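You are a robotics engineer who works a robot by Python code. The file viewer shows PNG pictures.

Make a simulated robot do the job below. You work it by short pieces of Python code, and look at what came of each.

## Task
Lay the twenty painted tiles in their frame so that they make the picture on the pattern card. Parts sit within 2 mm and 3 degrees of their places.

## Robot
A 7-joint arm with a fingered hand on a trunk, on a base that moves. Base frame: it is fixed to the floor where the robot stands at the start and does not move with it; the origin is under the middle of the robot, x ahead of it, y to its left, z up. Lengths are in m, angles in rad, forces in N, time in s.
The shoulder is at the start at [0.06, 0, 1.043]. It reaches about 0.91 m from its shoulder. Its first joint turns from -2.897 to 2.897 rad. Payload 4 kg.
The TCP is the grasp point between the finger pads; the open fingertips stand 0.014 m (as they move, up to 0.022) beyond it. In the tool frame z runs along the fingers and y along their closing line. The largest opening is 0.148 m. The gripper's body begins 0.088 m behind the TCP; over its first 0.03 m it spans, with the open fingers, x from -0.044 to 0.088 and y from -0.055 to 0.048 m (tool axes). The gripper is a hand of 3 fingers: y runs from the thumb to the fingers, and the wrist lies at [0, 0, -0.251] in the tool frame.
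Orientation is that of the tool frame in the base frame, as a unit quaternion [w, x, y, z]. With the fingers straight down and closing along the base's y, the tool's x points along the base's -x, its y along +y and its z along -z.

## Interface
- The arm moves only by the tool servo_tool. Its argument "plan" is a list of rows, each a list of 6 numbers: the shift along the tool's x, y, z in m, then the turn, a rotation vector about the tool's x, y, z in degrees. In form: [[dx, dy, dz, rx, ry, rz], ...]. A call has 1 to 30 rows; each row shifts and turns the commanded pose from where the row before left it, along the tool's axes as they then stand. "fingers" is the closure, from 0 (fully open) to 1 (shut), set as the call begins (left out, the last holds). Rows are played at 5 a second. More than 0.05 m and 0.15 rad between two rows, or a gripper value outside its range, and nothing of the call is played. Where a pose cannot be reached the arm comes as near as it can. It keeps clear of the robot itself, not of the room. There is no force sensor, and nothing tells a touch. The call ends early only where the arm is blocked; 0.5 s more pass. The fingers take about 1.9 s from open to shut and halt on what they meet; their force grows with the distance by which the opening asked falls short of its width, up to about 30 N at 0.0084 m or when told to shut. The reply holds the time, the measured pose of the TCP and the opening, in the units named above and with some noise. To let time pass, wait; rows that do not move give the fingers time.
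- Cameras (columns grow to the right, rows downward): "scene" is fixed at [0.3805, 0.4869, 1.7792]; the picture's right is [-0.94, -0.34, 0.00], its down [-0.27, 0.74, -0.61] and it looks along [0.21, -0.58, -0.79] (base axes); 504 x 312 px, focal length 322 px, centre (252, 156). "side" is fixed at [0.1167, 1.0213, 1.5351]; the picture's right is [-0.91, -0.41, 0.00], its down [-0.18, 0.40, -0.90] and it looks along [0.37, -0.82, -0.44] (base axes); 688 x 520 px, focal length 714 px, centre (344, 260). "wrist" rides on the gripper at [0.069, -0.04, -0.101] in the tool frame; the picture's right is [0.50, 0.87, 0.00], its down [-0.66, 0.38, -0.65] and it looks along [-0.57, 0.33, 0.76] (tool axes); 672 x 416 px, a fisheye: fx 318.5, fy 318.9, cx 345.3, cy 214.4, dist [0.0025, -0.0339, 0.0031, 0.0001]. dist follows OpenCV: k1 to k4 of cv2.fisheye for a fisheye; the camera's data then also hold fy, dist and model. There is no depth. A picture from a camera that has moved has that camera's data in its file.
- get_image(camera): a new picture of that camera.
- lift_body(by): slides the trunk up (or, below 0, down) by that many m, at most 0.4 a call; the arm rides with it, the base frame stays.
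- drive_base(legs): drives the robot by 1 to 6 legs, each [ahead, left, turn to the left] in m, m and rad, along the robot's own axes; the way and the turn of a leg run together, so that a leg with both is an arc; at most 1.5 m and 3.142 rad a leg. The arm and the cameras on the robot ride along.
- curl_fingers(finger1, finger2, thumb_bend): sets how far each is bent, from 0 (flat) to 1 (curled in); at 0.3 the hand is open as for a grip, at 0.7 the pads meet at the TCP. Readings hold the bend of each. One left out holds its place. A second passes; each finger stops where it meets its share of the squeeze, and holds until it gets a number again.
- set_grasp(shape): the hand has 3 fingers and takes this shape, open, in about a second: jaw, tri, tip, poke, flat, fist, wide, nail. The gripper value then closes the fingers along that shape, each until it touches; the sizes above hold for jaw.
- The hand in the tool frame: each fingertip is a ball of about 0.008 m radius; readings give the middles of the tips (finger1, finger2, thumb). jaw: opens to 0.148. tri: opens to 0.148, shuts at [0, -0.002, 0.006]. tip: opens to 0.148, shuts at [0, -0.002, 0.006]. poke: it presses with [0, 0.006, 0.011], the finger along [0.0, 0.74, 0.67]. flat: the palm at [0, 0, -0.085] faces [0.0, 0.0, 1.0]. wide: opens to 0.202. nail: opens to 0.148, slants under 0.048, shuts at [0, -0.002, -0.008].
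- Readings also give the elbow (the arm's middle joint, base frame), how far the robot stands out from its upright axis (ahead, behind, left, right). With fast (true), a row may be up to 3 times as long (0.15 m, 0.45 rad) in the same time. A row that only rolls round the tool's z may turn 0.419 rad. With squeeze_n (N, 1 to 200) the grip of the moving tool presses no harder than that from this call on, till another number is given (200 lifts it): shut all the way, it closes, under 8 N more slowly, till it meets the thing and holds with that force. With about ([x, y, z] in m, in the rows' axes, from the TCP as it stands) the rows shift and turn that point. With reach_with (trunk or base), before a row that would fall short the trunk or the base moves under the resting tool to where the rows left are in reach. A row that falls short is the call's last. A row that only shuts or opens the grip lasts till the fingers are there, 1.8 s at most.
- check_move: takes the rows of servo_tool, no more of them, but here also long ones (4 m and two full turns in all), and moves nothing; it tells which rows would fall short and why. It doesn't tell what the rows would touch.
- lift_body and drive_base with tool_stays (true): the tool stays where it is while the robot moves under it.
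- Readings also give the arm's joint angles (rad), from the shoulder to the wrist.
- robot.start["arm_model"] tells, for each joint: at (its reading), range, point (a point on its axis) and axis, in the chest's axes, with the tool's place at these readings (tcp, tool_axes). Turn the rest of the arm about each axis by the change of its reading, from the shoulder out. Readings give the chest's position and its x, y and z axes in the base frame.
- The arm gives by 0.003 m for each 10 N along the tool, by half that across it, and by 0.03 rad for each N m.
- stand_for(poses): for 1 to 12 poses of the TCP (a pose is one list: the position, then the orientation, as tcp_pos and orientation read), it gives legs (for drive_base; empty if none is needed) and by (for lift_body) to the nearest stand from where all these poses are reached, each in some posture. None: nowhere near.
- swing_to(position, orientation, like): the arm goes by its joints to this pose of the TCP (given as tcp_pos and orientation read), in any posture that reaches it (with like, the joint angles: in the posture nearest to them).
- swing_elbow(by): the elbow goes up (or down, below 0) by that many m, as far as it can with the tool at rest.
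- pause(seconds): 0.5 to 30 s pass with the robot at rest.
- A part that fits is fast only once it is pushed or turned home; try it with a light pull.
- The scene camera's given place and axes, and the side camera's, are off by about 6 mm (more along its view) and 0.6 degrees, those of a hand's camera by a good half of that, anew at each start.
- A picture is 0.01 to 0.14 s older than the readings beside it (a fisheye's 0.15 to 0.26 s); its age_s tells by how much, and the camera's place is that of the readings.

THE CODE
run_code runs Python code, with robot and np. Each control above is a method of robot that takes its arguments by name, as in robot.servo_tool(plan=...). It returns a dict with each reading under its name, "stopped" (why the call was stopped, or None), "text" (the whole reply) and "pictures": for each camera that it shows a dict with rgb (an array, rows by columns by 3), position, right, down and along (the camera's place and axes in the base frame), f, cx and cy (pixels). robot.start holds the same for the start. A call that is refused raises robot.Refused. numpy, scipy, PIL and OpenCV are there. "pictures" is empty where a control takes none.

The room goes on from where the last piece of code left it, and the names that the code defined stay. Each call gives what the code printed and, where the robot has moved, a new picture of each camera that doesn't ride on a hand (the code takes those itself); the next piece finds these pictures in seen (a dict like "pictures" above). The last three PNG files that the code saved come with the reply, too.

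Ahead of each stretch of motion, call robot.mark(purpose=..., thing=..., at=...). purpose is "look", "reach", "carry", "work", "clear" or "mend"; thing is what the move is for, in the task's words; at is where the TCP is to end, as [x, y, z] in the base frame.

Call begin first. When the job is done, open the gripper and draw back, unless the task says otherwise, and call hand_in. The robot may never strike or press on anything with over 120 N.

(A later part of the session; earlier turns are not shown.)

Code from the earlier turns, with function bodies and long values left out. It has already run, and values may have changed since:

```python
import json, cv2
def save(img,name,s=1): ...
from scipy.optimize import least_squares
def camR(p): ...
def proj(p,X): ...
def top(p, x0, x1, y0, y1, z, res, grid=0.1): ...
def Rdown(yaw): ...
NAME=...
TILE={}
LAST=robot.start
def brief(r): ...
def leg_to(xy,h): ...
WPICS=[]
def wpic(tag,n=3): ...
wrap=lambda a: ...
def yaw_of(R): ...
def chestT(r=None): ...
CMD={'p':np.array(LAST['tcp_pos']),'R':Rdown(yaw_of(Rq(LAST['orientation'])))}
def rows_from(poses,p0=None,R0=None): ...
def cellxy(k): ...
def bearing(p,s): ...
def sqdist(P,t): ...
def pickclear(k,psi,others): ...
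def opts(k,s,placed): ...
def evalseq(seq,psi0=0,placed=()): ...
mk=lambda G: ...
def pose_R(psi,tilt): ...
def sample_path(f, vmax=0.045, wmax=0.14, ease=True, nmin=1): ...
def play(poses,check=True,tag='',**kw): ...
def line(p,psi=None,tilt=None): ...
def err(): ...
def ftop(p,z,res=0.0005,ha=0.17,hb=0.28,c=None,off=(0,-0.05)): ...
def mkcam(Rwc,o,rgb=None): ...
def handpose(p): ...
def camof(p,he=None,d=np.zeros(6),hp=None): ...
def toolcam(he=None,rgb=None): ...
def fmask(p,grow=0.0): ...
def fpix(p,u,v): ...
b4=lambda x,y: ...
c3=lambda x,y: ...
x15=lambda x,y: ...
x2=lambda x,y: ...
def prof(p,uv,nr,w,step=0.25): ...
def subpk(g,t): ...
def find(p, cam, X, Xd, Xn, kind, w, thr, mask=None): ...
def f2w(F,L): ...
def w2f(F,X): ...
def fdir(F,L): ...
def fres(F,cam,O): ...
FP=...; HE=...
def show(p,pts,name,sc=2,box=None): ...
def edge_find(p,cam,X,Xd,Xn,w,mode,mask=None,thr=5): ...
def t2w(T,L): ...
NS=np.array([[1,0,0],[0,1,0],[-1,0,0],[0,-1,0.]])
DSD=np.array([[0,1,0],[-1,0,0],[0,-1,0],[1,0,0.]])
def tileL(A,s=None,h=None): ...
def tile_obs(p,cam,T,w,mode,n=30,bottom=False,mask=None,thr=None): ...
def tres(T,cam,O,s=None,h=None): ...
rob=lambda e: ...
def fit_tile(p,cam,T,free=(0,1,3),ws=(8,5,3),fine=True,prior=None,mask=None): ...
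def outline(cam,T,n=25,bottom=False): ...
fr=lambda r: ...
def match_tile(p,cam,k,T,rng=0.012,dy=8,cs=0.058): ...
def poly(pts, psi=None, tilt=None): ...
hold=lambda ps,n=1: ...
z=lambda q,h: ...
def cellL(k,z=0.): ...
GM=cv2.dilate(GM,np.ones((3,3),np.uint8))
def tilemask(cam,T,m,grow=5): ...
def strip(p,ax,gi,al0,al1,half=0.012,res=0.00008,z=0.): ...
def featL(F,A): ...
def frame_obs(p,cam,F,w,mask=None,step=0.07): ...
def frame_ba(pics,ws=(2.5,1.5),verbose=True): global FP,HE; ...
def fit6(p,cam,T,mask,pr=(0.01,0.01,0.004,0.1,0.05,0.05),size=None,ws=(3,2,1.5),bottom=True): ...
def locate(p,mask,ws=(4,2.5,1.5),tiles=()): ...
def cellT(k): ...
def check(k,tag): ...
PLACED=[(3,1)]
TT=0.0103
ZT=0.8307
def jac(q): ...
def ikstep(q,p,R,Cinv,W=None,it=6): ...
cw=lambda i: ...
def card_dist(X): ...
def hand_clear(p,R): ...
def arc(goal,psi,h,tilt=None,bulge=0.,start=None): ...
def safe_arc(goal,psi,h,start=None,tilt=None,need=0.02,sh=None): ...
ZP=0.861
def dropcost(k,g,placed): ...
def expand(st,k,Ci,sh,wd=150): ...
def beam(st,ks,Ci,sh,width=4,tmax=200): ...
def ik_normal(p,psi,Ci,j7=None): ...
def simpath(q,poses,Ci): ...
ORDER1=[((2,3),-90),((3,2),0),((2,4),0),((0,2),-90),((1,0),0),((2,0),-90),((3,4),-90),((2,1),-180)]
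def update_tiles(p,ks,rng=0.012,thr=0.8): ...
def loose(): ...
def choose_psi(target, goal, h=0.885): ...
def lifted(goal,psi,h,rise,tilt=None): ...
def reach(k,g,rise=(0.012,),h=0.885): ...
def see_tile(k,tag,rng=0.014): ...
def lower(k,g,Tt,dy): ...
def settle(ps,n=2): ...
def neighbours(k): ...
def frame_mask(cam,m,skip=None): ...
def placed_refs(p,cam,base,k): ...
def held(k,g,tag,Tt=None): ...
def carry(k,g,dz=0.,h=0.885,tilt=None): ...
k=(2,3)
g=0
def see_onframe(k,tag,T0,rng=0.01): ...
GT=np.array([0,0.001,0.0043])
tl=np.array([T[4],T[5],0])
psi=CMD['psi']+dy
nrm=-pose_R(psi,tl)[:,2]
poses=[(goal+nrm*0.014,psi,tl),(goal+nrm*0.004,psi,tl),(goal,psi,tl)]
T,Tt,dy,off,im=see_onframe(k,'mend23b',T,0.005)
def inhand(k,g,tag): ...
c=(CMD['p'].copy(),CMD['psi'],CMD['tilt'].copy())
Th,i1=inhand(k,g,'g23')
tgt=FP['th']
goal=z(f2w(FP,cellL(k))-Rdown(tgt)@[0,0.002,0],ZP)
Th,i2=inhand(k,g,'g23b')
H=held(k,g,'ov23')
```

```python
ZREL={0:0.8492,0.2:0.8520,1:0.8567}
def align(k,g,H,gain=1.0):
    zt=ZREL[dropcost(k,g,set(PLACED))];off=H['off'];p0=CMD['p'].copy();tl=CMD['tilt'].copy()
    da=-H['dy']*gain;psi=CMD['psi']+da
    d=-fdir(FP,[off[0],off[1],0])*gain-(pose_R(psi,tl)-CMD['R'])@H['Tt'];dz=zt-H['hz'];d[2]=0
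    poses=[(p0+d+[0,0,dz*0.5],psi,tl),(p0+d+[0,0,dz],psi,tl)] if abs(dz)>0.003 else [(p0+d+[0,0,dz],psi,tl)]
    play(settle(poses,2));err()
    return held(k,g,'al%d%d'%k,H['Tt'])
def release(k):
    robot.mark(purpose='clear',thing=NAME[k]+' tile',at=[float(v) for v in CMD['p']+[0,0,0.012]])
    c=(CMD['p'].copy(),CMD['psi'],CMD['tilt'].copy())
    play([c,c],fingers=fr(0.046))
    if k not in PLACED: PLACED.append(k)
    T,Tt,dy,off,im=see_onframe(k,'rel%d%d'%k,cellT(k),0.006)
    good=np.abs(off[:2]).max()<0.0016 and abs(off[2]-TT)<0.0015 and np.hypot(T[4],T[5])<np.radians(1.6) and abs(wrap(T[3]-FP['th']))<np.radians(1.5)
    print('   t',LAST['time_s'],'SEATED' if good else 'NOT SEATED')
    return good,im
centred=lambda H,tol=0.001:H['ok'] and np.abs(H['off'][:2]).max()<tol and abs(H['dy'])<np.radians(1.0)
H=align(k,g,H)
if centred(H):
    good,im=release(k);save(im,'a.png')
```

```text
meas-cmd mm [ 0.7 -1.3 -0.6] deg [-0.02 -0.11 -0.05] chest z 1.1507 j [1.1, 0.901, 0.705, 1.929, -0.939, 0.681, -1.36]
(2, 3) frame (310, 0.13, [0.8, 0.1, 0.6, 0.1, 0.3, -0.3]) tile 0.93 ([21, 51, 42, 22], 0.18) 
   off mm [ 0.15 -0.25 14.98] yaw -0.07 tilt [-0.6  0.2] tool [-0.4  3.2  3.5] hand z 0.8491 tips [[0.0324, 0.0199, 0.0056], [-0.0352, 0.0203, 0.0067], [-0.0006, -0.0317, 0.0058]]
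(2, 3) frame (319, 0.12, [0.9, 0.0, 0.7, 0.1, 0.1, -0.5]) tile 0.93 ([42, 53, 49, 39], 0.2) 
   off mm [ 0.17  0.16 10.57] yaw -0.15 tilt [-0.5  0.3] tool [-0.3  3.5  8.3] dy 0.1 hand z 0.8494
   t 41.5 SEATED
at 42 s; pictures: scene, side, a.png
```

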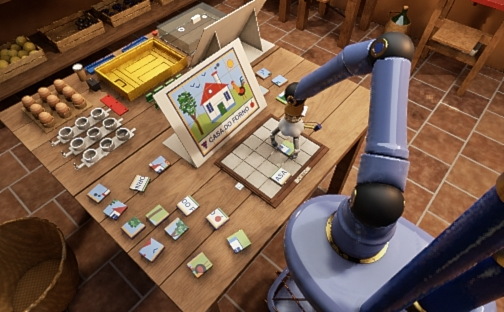

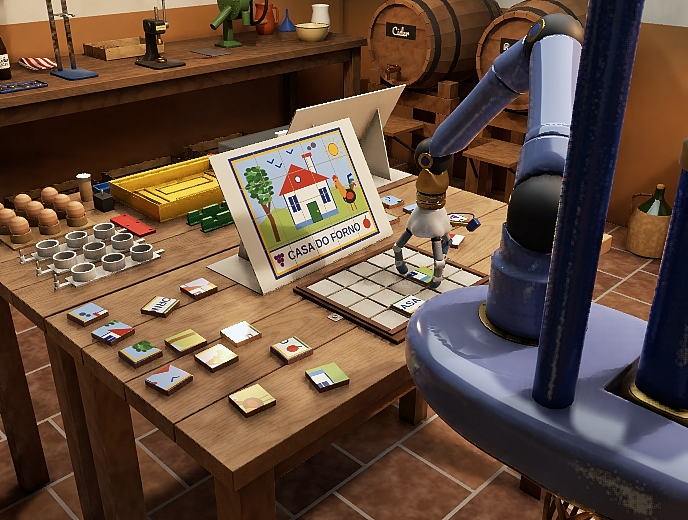

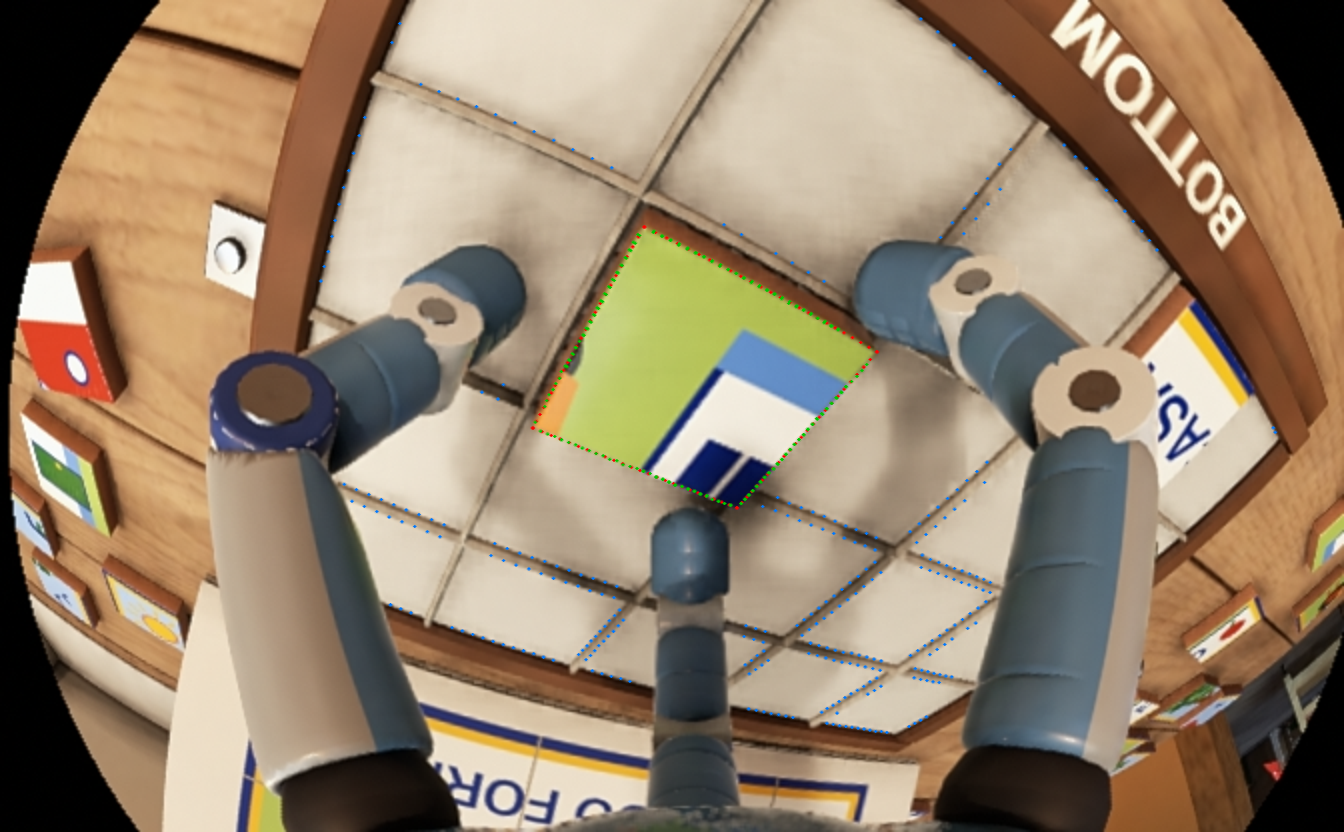

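```python
good_tags=['start','stand1','mid','pre31','down31','grip31','over31','mend23','mend23b','ov23','al23','rel23']
BAP=[p for p in WPICS if p['tag'] in good_tags and ('fmask' in p or p['tag'] in good_tags[:5])]
BAP=[p for p in BAP if not(p['tag']=='ov23' and np.hypot(*p['tips'][0][:2])<0.02)]
OO=frame_ba(BAP,(2,1.5),False)
p=WPICS[-1];cam=camof(p,HE,p['d'])
save(top(cam,0.45,0.85,-0.78,-0.42,ZT,0.0005,0.05),'b.png')
update_tiles(p,[(1,2),(2,2),(0,4),(1,4),(0,1)],0.015,0.7)
GT=np.array([0,0.001,0.0046])
def carry(k,g,dz=0.,h=0.882,tilt=None):
    robot.mark(purpose='carry',thing=NAME[k]+' tile',at=[float(v) for v in f2w(FP,cellL(k,0.02))])
    tgt=FP['th']+np.radians(g);goal=z(f2w(FP,cellL(k))-Rdown(tgt)@[0,0.003,0],ZP);psi=choose_psi(tgt,goal,h)
    sv=CMD['p'].copy();CMD['p']=sv+[0,0,dz]
    c=(CMD['p'].copy(),CMD['psi'],CMD['tilt'].copy());poses=([c]*7 if dz else [c,c])+lifted(goal,psi,h,(0.008,),tilt);CMD['p']=sv
    play(settle(poses,2),fingers=1.0,squeeze_n=6);err()
    return held(k,g,'ov%d%d'%k,np.array([0,0.003,0.0042]))
def pick(k,g):
    ok,T,Tt,dy,p,im1=reach(k,g)
    if not ok or np.abs(Tt[:2]).max()>0.015: save(im1,'a.png',2);print('CHECK');return None
    ok,T,Tt,dy,p,im2=lower(k,g,Tt,dy);print('   tips',LAST['fingertips'])
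    if not ok or np.abs(Tt[:2]-GT[:2]).max()>0.003: save(im2,'a.png',2);print('CHECK');return None
    return Tt,im2
k,g=ORDER1[1]
res_=pick(k,g)
if res_: save(res_[1],'a.png',2)
```

```text
[432, 381, 212, 86, 76, 113, 405, 385, 346, 306, 311, 317] [0.09, 0.12, 0.12, 0.08, 0.08, 0.05, 0.08, 0.15, 0.14, 0.12, 0.13, 0.11]
{'x': (563.2, 0.35), 'y': (-235.35, 0.37), 'th': (-354.82, 1.41), 'z': (830.27, 0.27), 'pitch': (60.0, 0.08), 'ha': (118.69, 0.16), 'hb': (148.7, 0.19), 'rimh': (1.65, 0.25), 'ribh': (3.62, 0.04), 'ribw': (3.21, 0.07)} -20.329439542301532
[ 0.0007 -0.0008 -0.     -0.0077  0.0078 -0.0016] [0.0003 0.0003 0.0001 0.0005 0.0006 0.0014]
   seen (1, 2) middle roof 0.98 [-0. -1.] 0.0
  meas-cmd mm [0.5 0.6 0.5] deg [0.13 0.22 0.17] chest z 1.1507 j [-0.12, 0.939, 0.375, 1.548, -0.447, 0.744, 0.794]
(3, 2) DO F match 0.88 ([57, 48, 30, 49], 0.19) moved [-3.  -3.4] z 0.8305 tool [-4.8 -1.8 24.6] yaw 1.48
  meas-cmd mm [ 0.8 -0.3 -0.3] deg [0.13 0.22 0.02] chest z 1.1507 j [-0.119, 0.969, 0.361, 1.562, -0.466, 0.7, 0.777]
(3, 2) DO F match 0.86 ([48, 50, 30, 48], 0.17) moved [0.8 0.1] z 0.8302 tool [0.8 0.9 4.3] yaw 0.19
   tips [[0.0424, 0.0245, 0.0061], [-0.043, 0.0248, 0.0059], [0.0, -0.0503, 0.0056]]
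at 46 s; pictures: scene, side, b.png, a.png
```

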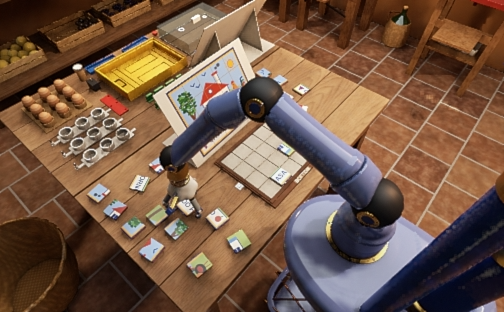

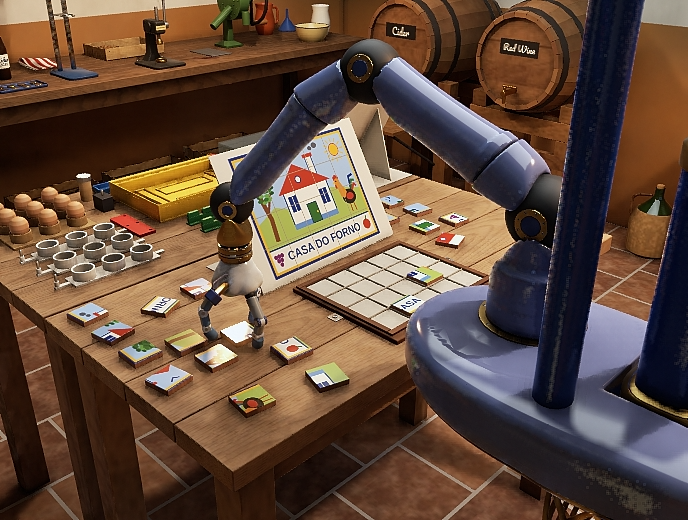

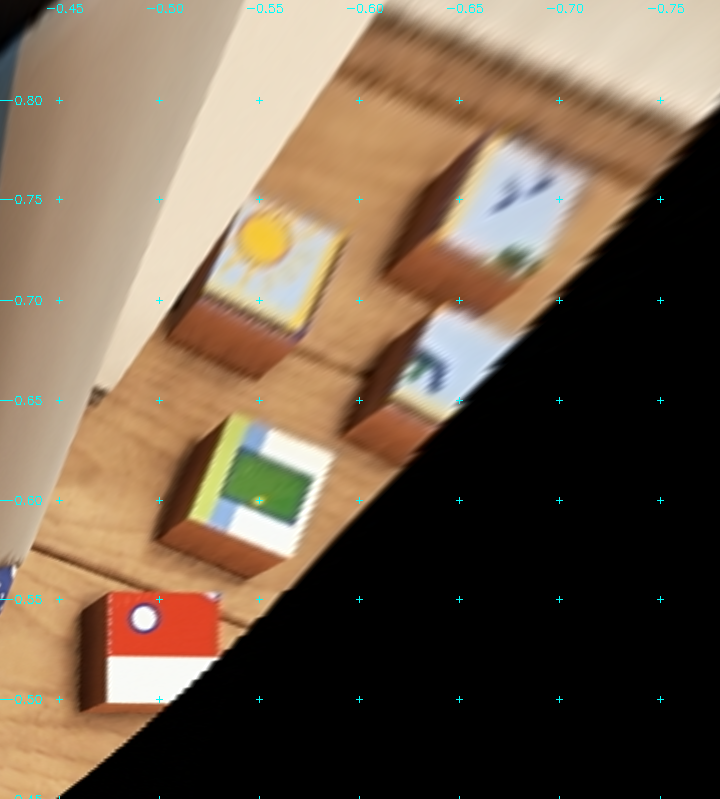

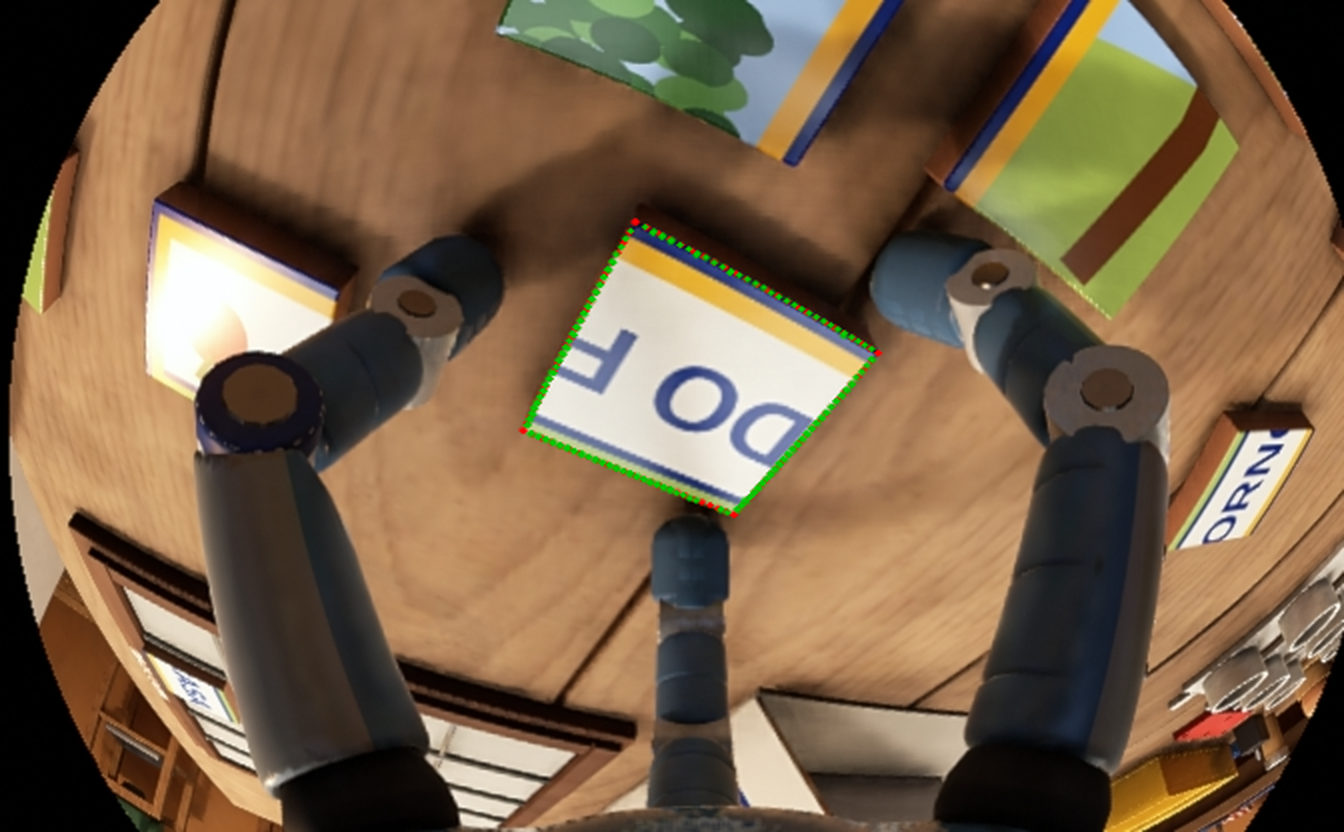

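```python
TILE[(0,4)]=np.array([0.717,-0.558,np.radians(-112)])
for o in[(0,2),(1,0),(2,0),(0,0),(1,1),(3,3),(1,3),(0,3)]: TILE[o][:2]+=[-0.0025,-0.003]
ZT=0.8304
def put(k,g,H):
    if not H['ok'] or np.abs(H['off'][:2]).max()>0.008: save(H['im'],'a.png',2);print('CHECK');return False,H
    H=align(k,g,H)
    if H['ok'] and not centred(H) and np.abs(H['off'][:2]).max()<0.003: H=align(k,g,H,0.8)
    if not centred(H,0.0012): save(H['im'],'a.png',2);print('CHECK');return False,H
    good,im=release(k);save(im,'a.png');return good,H
H=carry(k,g);good,H=put(k,g,H)
```

```text
meas-cmd mm [ 0.6 -1.6  2.4] deg [-0.19  0.27  0.41] chest z 1.1504 j [1.073, 0.726, 0.677, 2.229, -0.993, 0.524, -1.176]
(3, 2) frame (337, 0.12, [0.7, -0.5, -0.6, 2.7, -1.3, -0.4]) tile 0.9 ([18, 22, 44, 34], 0.16) 
   off mm [ 2.63 -1.3  24.77] yaw 0.97 tilt [-0.7 -1.8] tool [-1.   2.9  6.3] hand z 0.8614 tips [[0.0348, 0.019, 0.0057], [-0.0338, 0.0192, 0.0058], [0.0006, -0.0316, 0.0054]]
  meas-cmd mm [ 1.8 -0.8  0.2] deg [-0.2   0.15  0.21] chest z 1.1504 j [1.04, 0.74, 0.635, 2.236, -1.028, 0.492, -1.124]
(3, 2) frame (335, 0.09, [-1.3, -0.9, -0.3, -0.1, -0.7, -1.1]) tile 0.88 ([18, 30, 44, 37], 0.15) 
   off mm [-0.52 -0.09 15.84] yaw -0.36 tilt [-0.6 -0.6] tool [-0.4  2.9  5.1] hand z 0.8512 tips [[0.0348, 0.019, 0.0057], [-0.0338, 0.0192, 0.0058], [0.0006, -0.0316, 0.0054]]
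(3, 2) frame (299, 0.12, [-1.2, -0.4, -0.3, -0.7, -0.5, -0.7]) tile 0.92 ([30, 41, 52, 50], 0.19) 
   off mm [-0.59  0.12 10.43] yaw 0.19 tilt [0.2 0. ] tool [-0.4  2.7 10.8] dy 0.9 hand z 0.8515
   t 53.4 SEATED
at 53 s; pictures: scene, side, a.png
```

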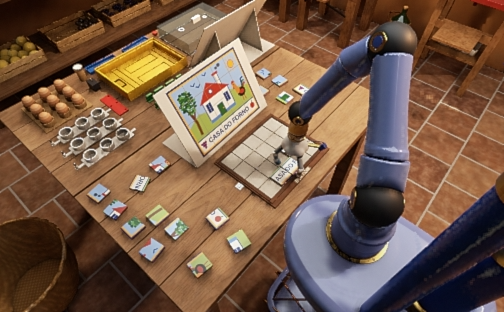

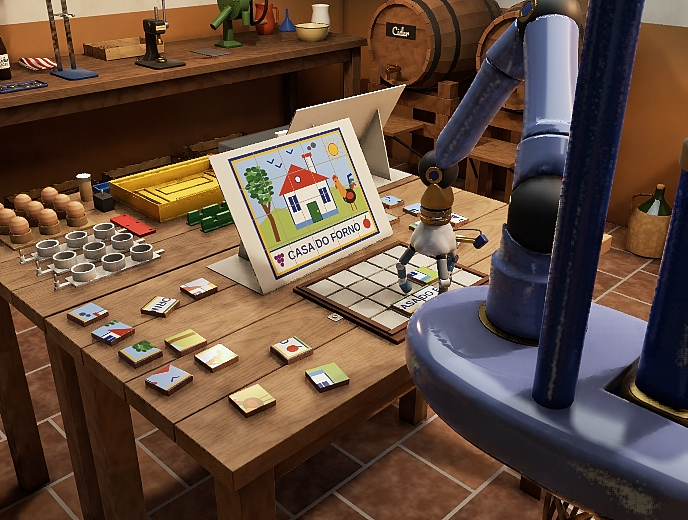

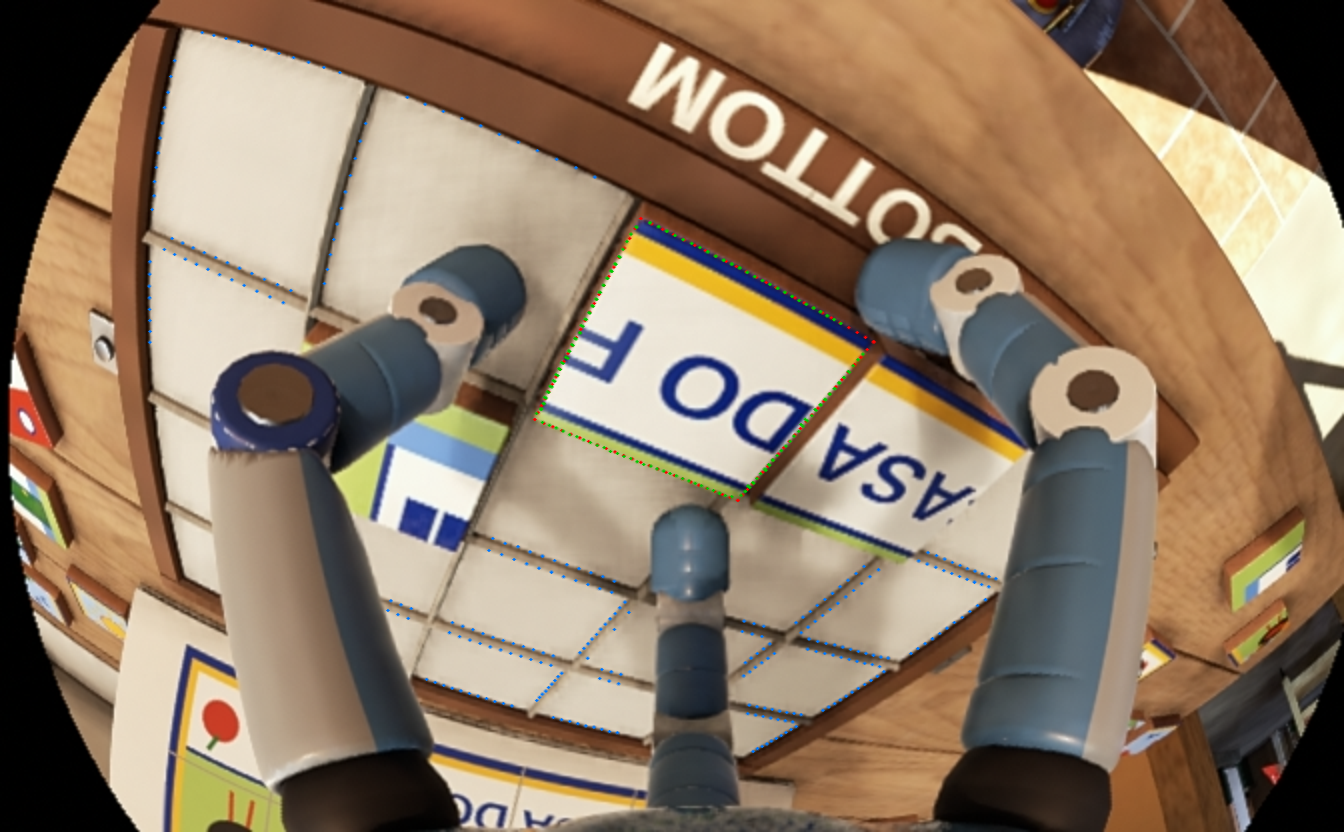

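```python
def do(k,g):
    res_=pick(k,g)
    if not res_: return False
    Tt,im=res_;save(im,'b.png',1)
    dz=float(GT[2]-Tt[2]) if Tt[2]>GT[2]+0.0009 else 0.
    H=carry(k,g,dz);globals()['H']=H
    good,H=put(k,g,H);globals()['H']=H
    return good
k,g=ORDER1[2];print(do(k,g))
```

```text
meas-cmd mm [-1.2 -0.8  0.6] deg [-0.1  -0.06 -0.07] chest z 1.151 j [-0.038, 1.042, 0.962, 1.937, -1.178, 0.876, -1.353]
(2, 4) rooster match 0.84 ([38, 46, 56, 60], 0.18) moved [-1.4 -3. ] z 0.8312 tool [ 1.9 -0.4 23.7] yaw -0.64
  meas-cmd mm [-1.2  0.4 -0.6] deg [-0.1  -0.06  0.57] chest z 1.151 j [-0.056, 1.073, 0.922, 1.93, -1.216, 0.845, -1.335]
(2, 4) rooster match 0.83 ([33, 48, 34, 60], 0.14) moved [0.1 1.3] z 0.8302 tool [-0.4  1.4  4.8] yaw -0.49
   tips [[0.0432, 0.0244, 0.0055], [-0.0428, 0.0243, 0.0059], [-0.0004, -0.0502, 0.0058]]
  meas-cmd mm [-0.8 -0.6  0.2] deg [0.15 0.21 0.29] chest z 1.1521 j [1.19, 0.944, 0.726, 1.782, -0.874, 0.778, -1.569]
(2, 4) frame (298, 0.11, [-0.2, 0.3, -1.4, -3.5, -1.1, 1.3]) tile 0.91 ([28, 32, 40, 29], 0.14) 
   off mm [ 0.26 -2.32 25.02] yaw 0.7 tilt [-0.9 -0.5] tool [-0.2  1.4  4.6] hand z 0.8599 tips [[0.0333, 0.0191, 0.0051], [-0.0341, 0.0191, 0.0063], [-0.0006, -0.0328, 0.0051]]
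  meas-cmd mm [ 0.4 -0.4 -0.2] deg [-0.09  0.13  0.16] chest z 1.1521 j [1.173, 0.949, 0.707, 1.789, -0.888, 0.754, -1.536]
(2, 4) frame (287, 0.11, [1.2, -0.7, -0.8, -0.2, -1.5, -0.6]) tile 0.91 ([28, 20, 39, 24], 0.16) 
   off mm [ 1.76  0.26 17.18] yaw -0.61 tilt [-0.4 -0.7] tool [-0.6  1.5  4.8] hand z 0.8523 tips [[0.0333, 0.0191, 0.0051], [-0.0341, 0.0191, 0.0063], [-0.0006, -0.0328, 0.0051]]
  meas-cmd mm [ 0.2  0.3 -0.2] deg [-0.09  0.13  0.15] chest z 1.1521 j [1.176, 0.949, 0.709, 1.794, -0.892, 0.752, -1.543]
(2, 4) frame (290, 0.1, [0.0, -0.8, 0.5, 0.7, -1.5, 0.9]) tile 0.91 ([28, 15, 40, 26], 0.18) 
   off mm [ 0.53  0.19 17.28] yaw -0.07 tilt [-0.5 -0.6] tool [-0.5  1.5  4.8] hand z 0.8523 tips [[0.0333, 0.0191, 0.0051], [-0.0341, 0.0191, 0.0063], [-0.0006, -0.0328, 0.0051]]
(2, 4) frame (285, 0.1, [0.1, -0.7, 0.5, 1.0, -1.2, 0.6]) tile 0.89 ([39, 40, 46, 40], 0.21) 
   off mm [-0.02 -0.38 10.18] yaw -0.05 tilt [-0.3 -0. ] tool [-0.   1.  12.1] dy 0.1 hand z 0.8525
   t 66.2 SEATED
True
at 66 s; pictures: scene, side, b.png, a.png
```

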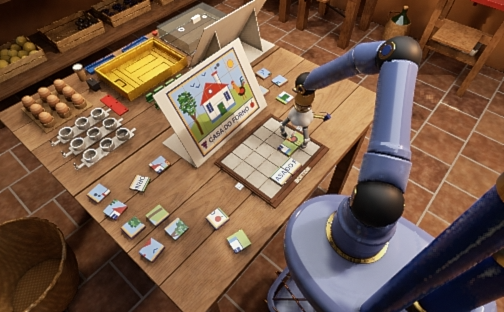

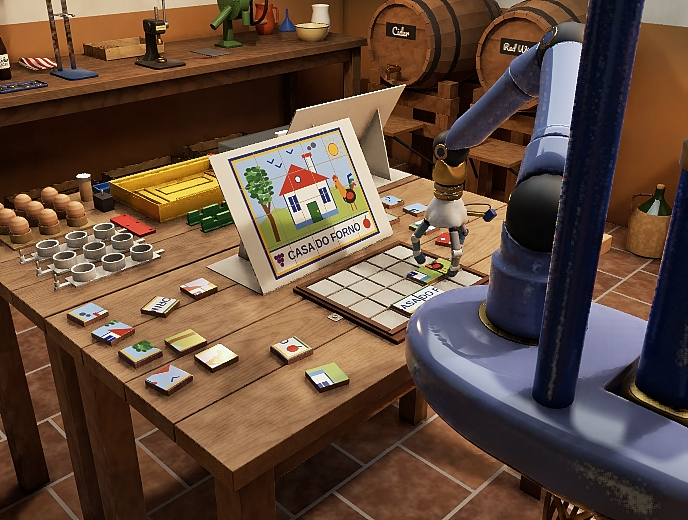

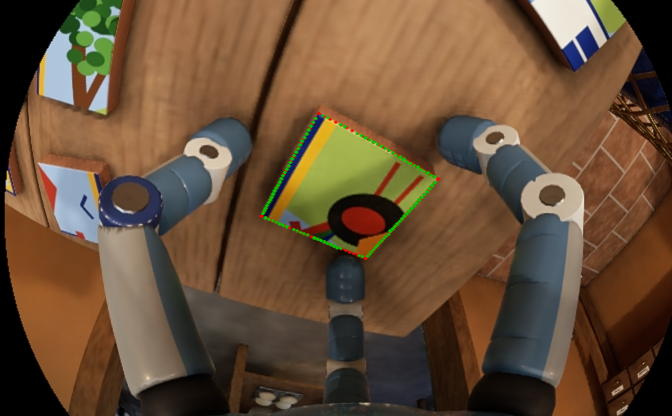

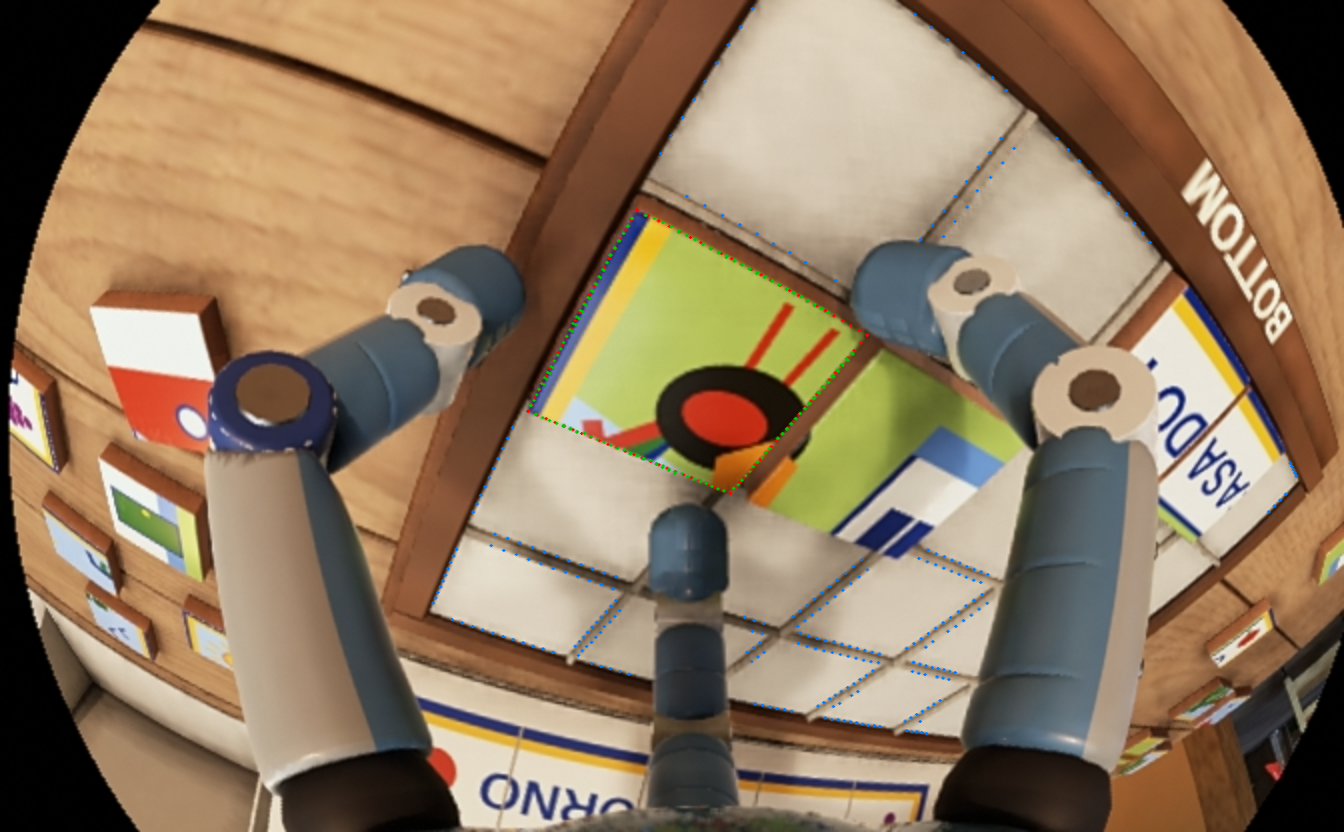

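```python
def sample_path(f,vmax=0.046,wmax=0.145,ease=True,nmin=1):
    ss=np.linspace(0,1,401);P=[f(s) for s in ss];c=[0]
    for a,b in zip(P[:-1],P[1:]):
        c.append(c[-1]+max(np.linalg.norm(b[0]-a[0])/vmax,np.hypot(b[1]-a[1],np.linalg.norm(b[2]-a[2]))/wmax,1e-9))
    c=np.array(c);L=c[-1]
    def wts(n):
        w=np.ones(n)
        if n>=5: w[0]=0.55;w[-1]=0.12;w[-2]=0.4;w[-3]=0.8
        elif n>=3: w[0]=0.6;w[-1]=0.3
        return w
    n=max(nmin,int(np.ceil(L)))
    while L/wts(n).sum()>1.0: n+=1
    w=wts(n);u=np.cumsum(w)/w.sum()*L
    return [f(float(np.interp(x,c,ss))) for x in u]
k,g=ORDER1[3];print(do(k,g))
```

```text
meas-cmd mm [-1.3  0.1  0.1] deg [ 0.16 -0.02  0.23] chest z 1.1516 j [-0.169, 1.306, 1.009, 1.237, -1.1, 1.157, -2.054]
(0, 2) bird and roof top match 0.91 ([60, 56, 23, 50], 0.12) moved [ 0.5 -1.6] z 0.8303 tool [ 1.1 -0.9 24.5] yaw 91.17
  meas-cmd mm [-1.   0.9 -0.7] deg [ 0.15 -0.18 -0.04] chest z 1.1516 j [-0.178, 1.339, 0.988, 1.22, -1.114, 1.131, -2.075]
(0, 2) bird and roof top match 0.88 ([60, 56, 26, 41], 0.11) moved [-0.4  0.9] z 0.8302 tool [-0.   1.3  4.1] yaw 90.22
   tips [[0.0427, 0.0253, 0.0053], [-0.0431, 0.0253, 0.0061], [0.0003, -0.0506, 0.0045]]
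   way 171 margin -2.79 0.0
  meas-cmd mm [0.5 0.1 1.1] deg [-0.35 -0.1   0.29] chest z 1.1519 j [0.614, 0.927, 0.429, 1.576, -0.517, 0.749, 0.051]
(0, 2) frame (151, 0.08, [1.0, 0.5, -0.6, -0.3, -0.7, -1.4]) tile 0.84 ([57, 24, 21, 29], 0.22) 
   off mm [ 2.2   0.13 25.45] yaw 0.42 tilt [-0.7 -0.3] tool [-0.4  4.   5.1] hand z 0.8608 tips [[0.0336, 0.0188, 0.0063], [-0.0338, 0.0191, 0.0065], [0.0004, -0.031, 0.0054]]
  meas-cmd mm [0.4 0.1 0.9] deg [0.12 0.22 0.13] chest z 1.1519 j [0.613, 0.949, 0.421, 1.573, -0.517, 0.735, 0.054]
(0, 2) frame (147, 0.09, [-0.1, -0.0, -0.8, 0.4, -0.6, -0.7]) tile 0.85 ([56, 27, 3, 29], 0.23) 
   off mm [ 0.46 -1.2  12.55] yaw -0.79 tilt [-0.3  1.3] tool [-1.   5.1  6.1] hand z 0.8489 tips [[0.0336, 0.0188, 0.0063], [-0.0338, 0.0191, 0.0065], [0.0004, -0.031, 0.0054]]
  meas-cmd mm [ 0.5 -1.3  0.6] deg [ 0.19  0.13 -0.09] chest z 1.1519 j [0.614, 0.948, 0.422, 1.576, -0.518, 0.735, 0.047]
(0, 2) frame (149, 0.1, [-0.1, 0.5, -0.6, -0.4, 0.1, 0.8]) tile 0.85 ([59, 27, 4, 28], 0.24) 
   off mm [ 0.62 -0.84 12.5 ] yaw -0.54 tilt [-0.9  1.5] tool [-1.5  5.7  6.9] hand z 0.8497 tips [[0.0336, 0.0188, 0.0063], [-0.0338, 0.0191, 0.0065], [0.0004, -0.0311, 0.0062]]
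(0, 2) frame (149, 0.09, [-0.1, 0.4, -0.6, -0.4, 0.1, 0.6]) tile 0.88 ([56, 36, 33, 51], 0.23) 
   off mm [-0.04  0.25  9.53] yaw 0.04 tilt [-0.7 -0.5] tool [-0.3  4.9  9.6] dy 89.9 hand z 0.8495
   t 82.6 SEATED
True
at 83 s; pictures: scene, side, b.png, a.png
```

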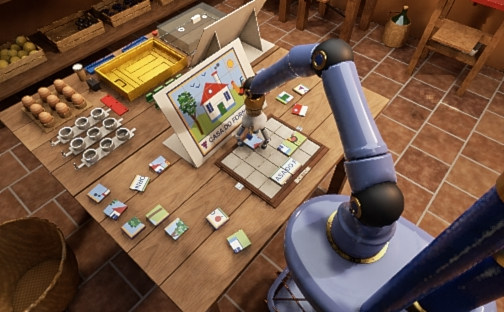

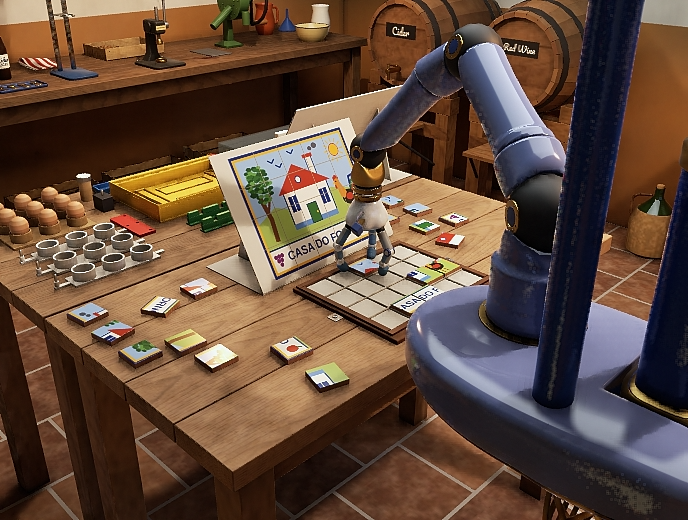

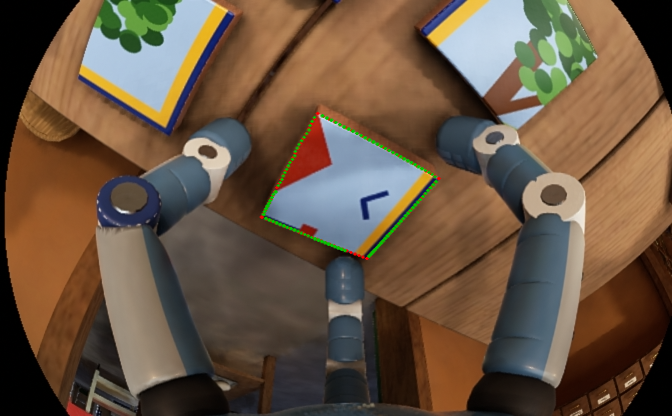

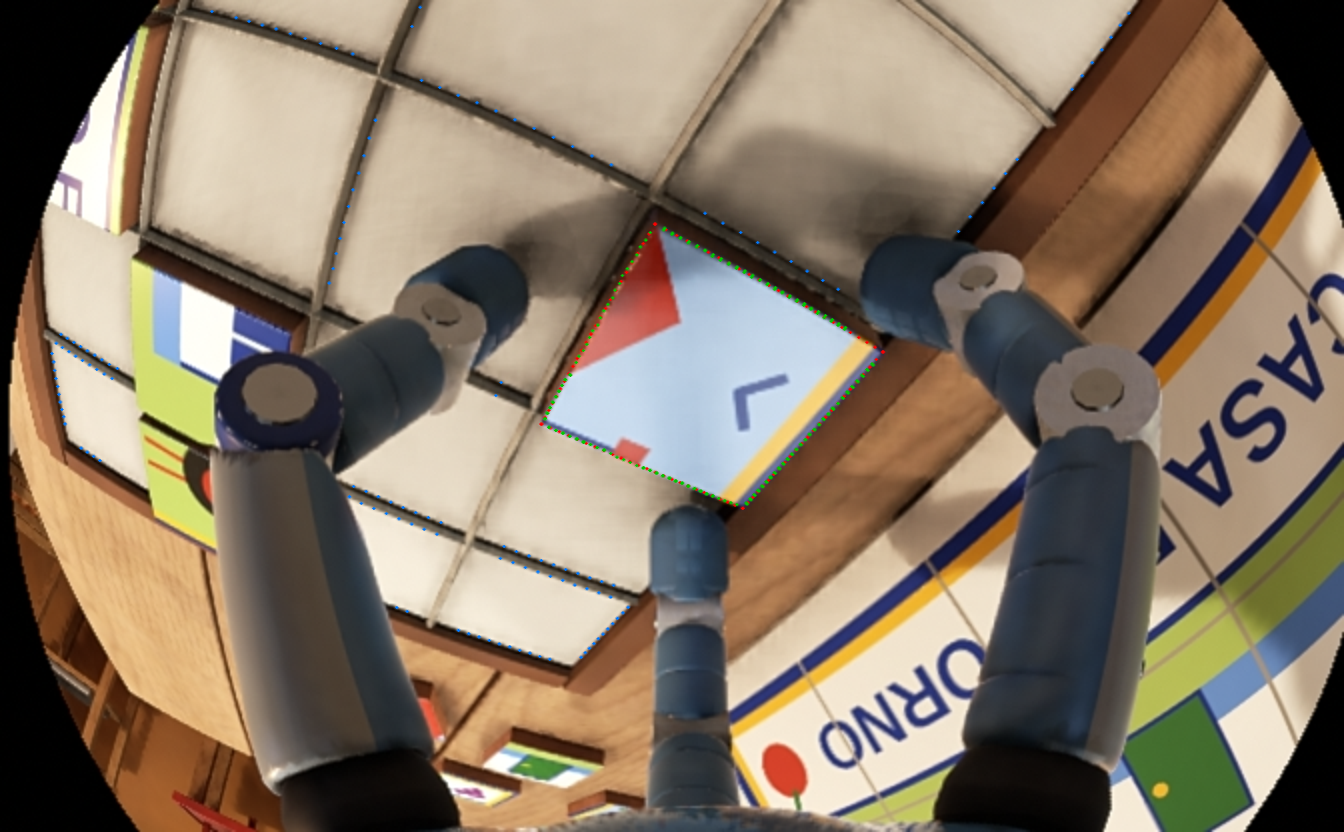

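```python
def tile_obs2(p,cam,T,w,mask,n=36):
    out=[]
    for i in range(4):
        A=np.c_[np.full(n,i),np.linspace(-.95,.95,n),np.zeros(n)];o=t2w(T,np.zeros(3));N=t2w(T,NS[i])-o;D=t2w(T,DSD[i])-o;X=t2w(T,tileL(A))
        uv0=proj(cam,X);ui=proj(cam,X-N*0.0016).astype(np.float32)
        if 'fl' not in p: p['fl']=p['rgb'].astype(np.float32)
        ci=cv2.remap(p['fl'],ui[None,:,0],ui[None,:,1],cv2.INTER_LINEAR)[0];fi=(ci[:,1]+ci[:,2])/2-ci[:,0];blue=(ci[:,2]-ci[:,0]>25)&(ci.mean(1)<140)
        u1,n1,ok1,s1=edge_find(p,cam,X,D,N,w,'chroma',mask,4);ok1&=fi>-40
        u2,n2,ok2,s2=edge_find(p,cam,X,D,N,min(w,2.5),'lin',mask,9)
        use1=ok1&(blue|~ok2|(w>2.5));use2=ok2&~use1&~blue
        out+=[np.c_[A,u1,n1][use1],np.c_[A,u2,n2][use2]]
    return np.vstack(out)
def fit6(p,cam,T,mask,pr=(0.01,0.01,0.004,0.1,0.05,0.05),size=None,ws=(4,3,2.5,2,1.5),Tp=None):
    T=np.array(T,float);Ti=T.copy() if Tp is None else np.array(Tp)
    for n,w in enumerate(ws):
        O=tile_obs2(p,cam,T,w,mask);pp=np.array(pr,float)
        if w>2.5: pp[2]=min(pp[2],0.0007);pp[4:]=np.minimum(pp[4:],0.006)
        s=least_squares(lambda x:np.r_[rob(tres(x,cam,O,size)/max(0.4,w/4))*0.8,(x-Ti)/pp],T,x_scale=0.001);T=s.x
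    e=tres(T,cam,O,size)
    return T,O,(np.bincount(O[np.abs(e)<0.7,0].astype(int),minlength=4).tolist(),round(float(np.median(np.abs(e))),2))
ims=[]
for p in WPICS:
    if p['tag'][:2] in('ov','al') and p['tag'][2].isdigit() and np.hypot(*p['tips'][0][:2])>0.02:
        kk=(int(p['tag'][2]),int(p['tag'][3]));cam=camof(p,HE,p['d']);R,t=p['hp'];t=t+p['d'][:3]
        U,v=match_tile(p,cam,kk,np.r_[t+R@[0,0.003,0.0048],FP['th'],0,0],rng=0.006,dy=4,cs=0.06)
        T,O,q=fit6(p,cam,U,GM,pr=(0.01,0.01,0.001,0.1,0.02,0.02));print(p['tag'],q,(R.T@(T[:3]-t)*1000).round(1),np.degrees([wrap(T[3]-yaw_of(R)),T[4],T[5]]).round(1),'off',((w2f(FP,T[:3])-cellL(kk))*1000).round(1))
        ims.append(show(p,[(outline(cam,T),(255,0,0)),(O[:,3:5],(0,200,0))],None,4,(255,100,450,275)))
save(np.vstack([np.hstack(ims[-2:]),np.hstack([ims[2],ims[5]])]),'a.png')
```

```text
ov23 ([21, 35, 25, 15], 0.21) [-0.6  2.4  3.6] [ 0.3 -0.8 -0.1] off [ 2.1  0.4 27. ]
al23 ([21, 34, 26, 16], 0.28) [-0.8  2.9  3.6] [ 0.3 -0.5  0. ] off [ 0.1 -0.2 15. ]
ov32 ([22, 18, 26, 21], 0.15) [0.  2.5 4.4] [ 0.6 -0.3 -0.1] off [ 1.6 -1.7 26.7]
al32 ([22, 24, 26, 24], 0.13) [-0.3  2.8  4.9] [ 0.3 -0.5 -0.4] off [-0.6 -0.2 16.1]
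ov24 ([21, 31, 26, 22], 0.13) [-0.3  1.5  4.8] [ 0.4 -0.7 -0.7] off [ 0.4 -2.3 24.8]
al24 ([21, 22, 27, 21], 0.17) [-0.6  1.5  4.8] [-0.1 -0.4 -0.7] off [ 1.7  0.2 17.2]
al24 ([21, 21, 27, 21], 0.16) [-0.5  1.5  4.8] [-0.1 -0.5 -0.7] off [ 0.5  0.2 17.2]
ov02 ([35, 24, 23, 22], 0.11) [-0.6  4.3  5.3] [89.6 -0.7  0.1] off [ 2.5 -0.1 25.2]
al02 ([35, 22, 22, 22], 0.13) [-0.3  3.9  4.8] [90.3  0.1 -0.3] off [-0.7 -0.5 13.8]
al02 ([35, 23, 23, 22], 0.17) [-0.3  3.8  4.9] [90.3 -0.1 -0.6] off [-1.2  0.3 14.6]
at 83 s; pictures: a.png
```

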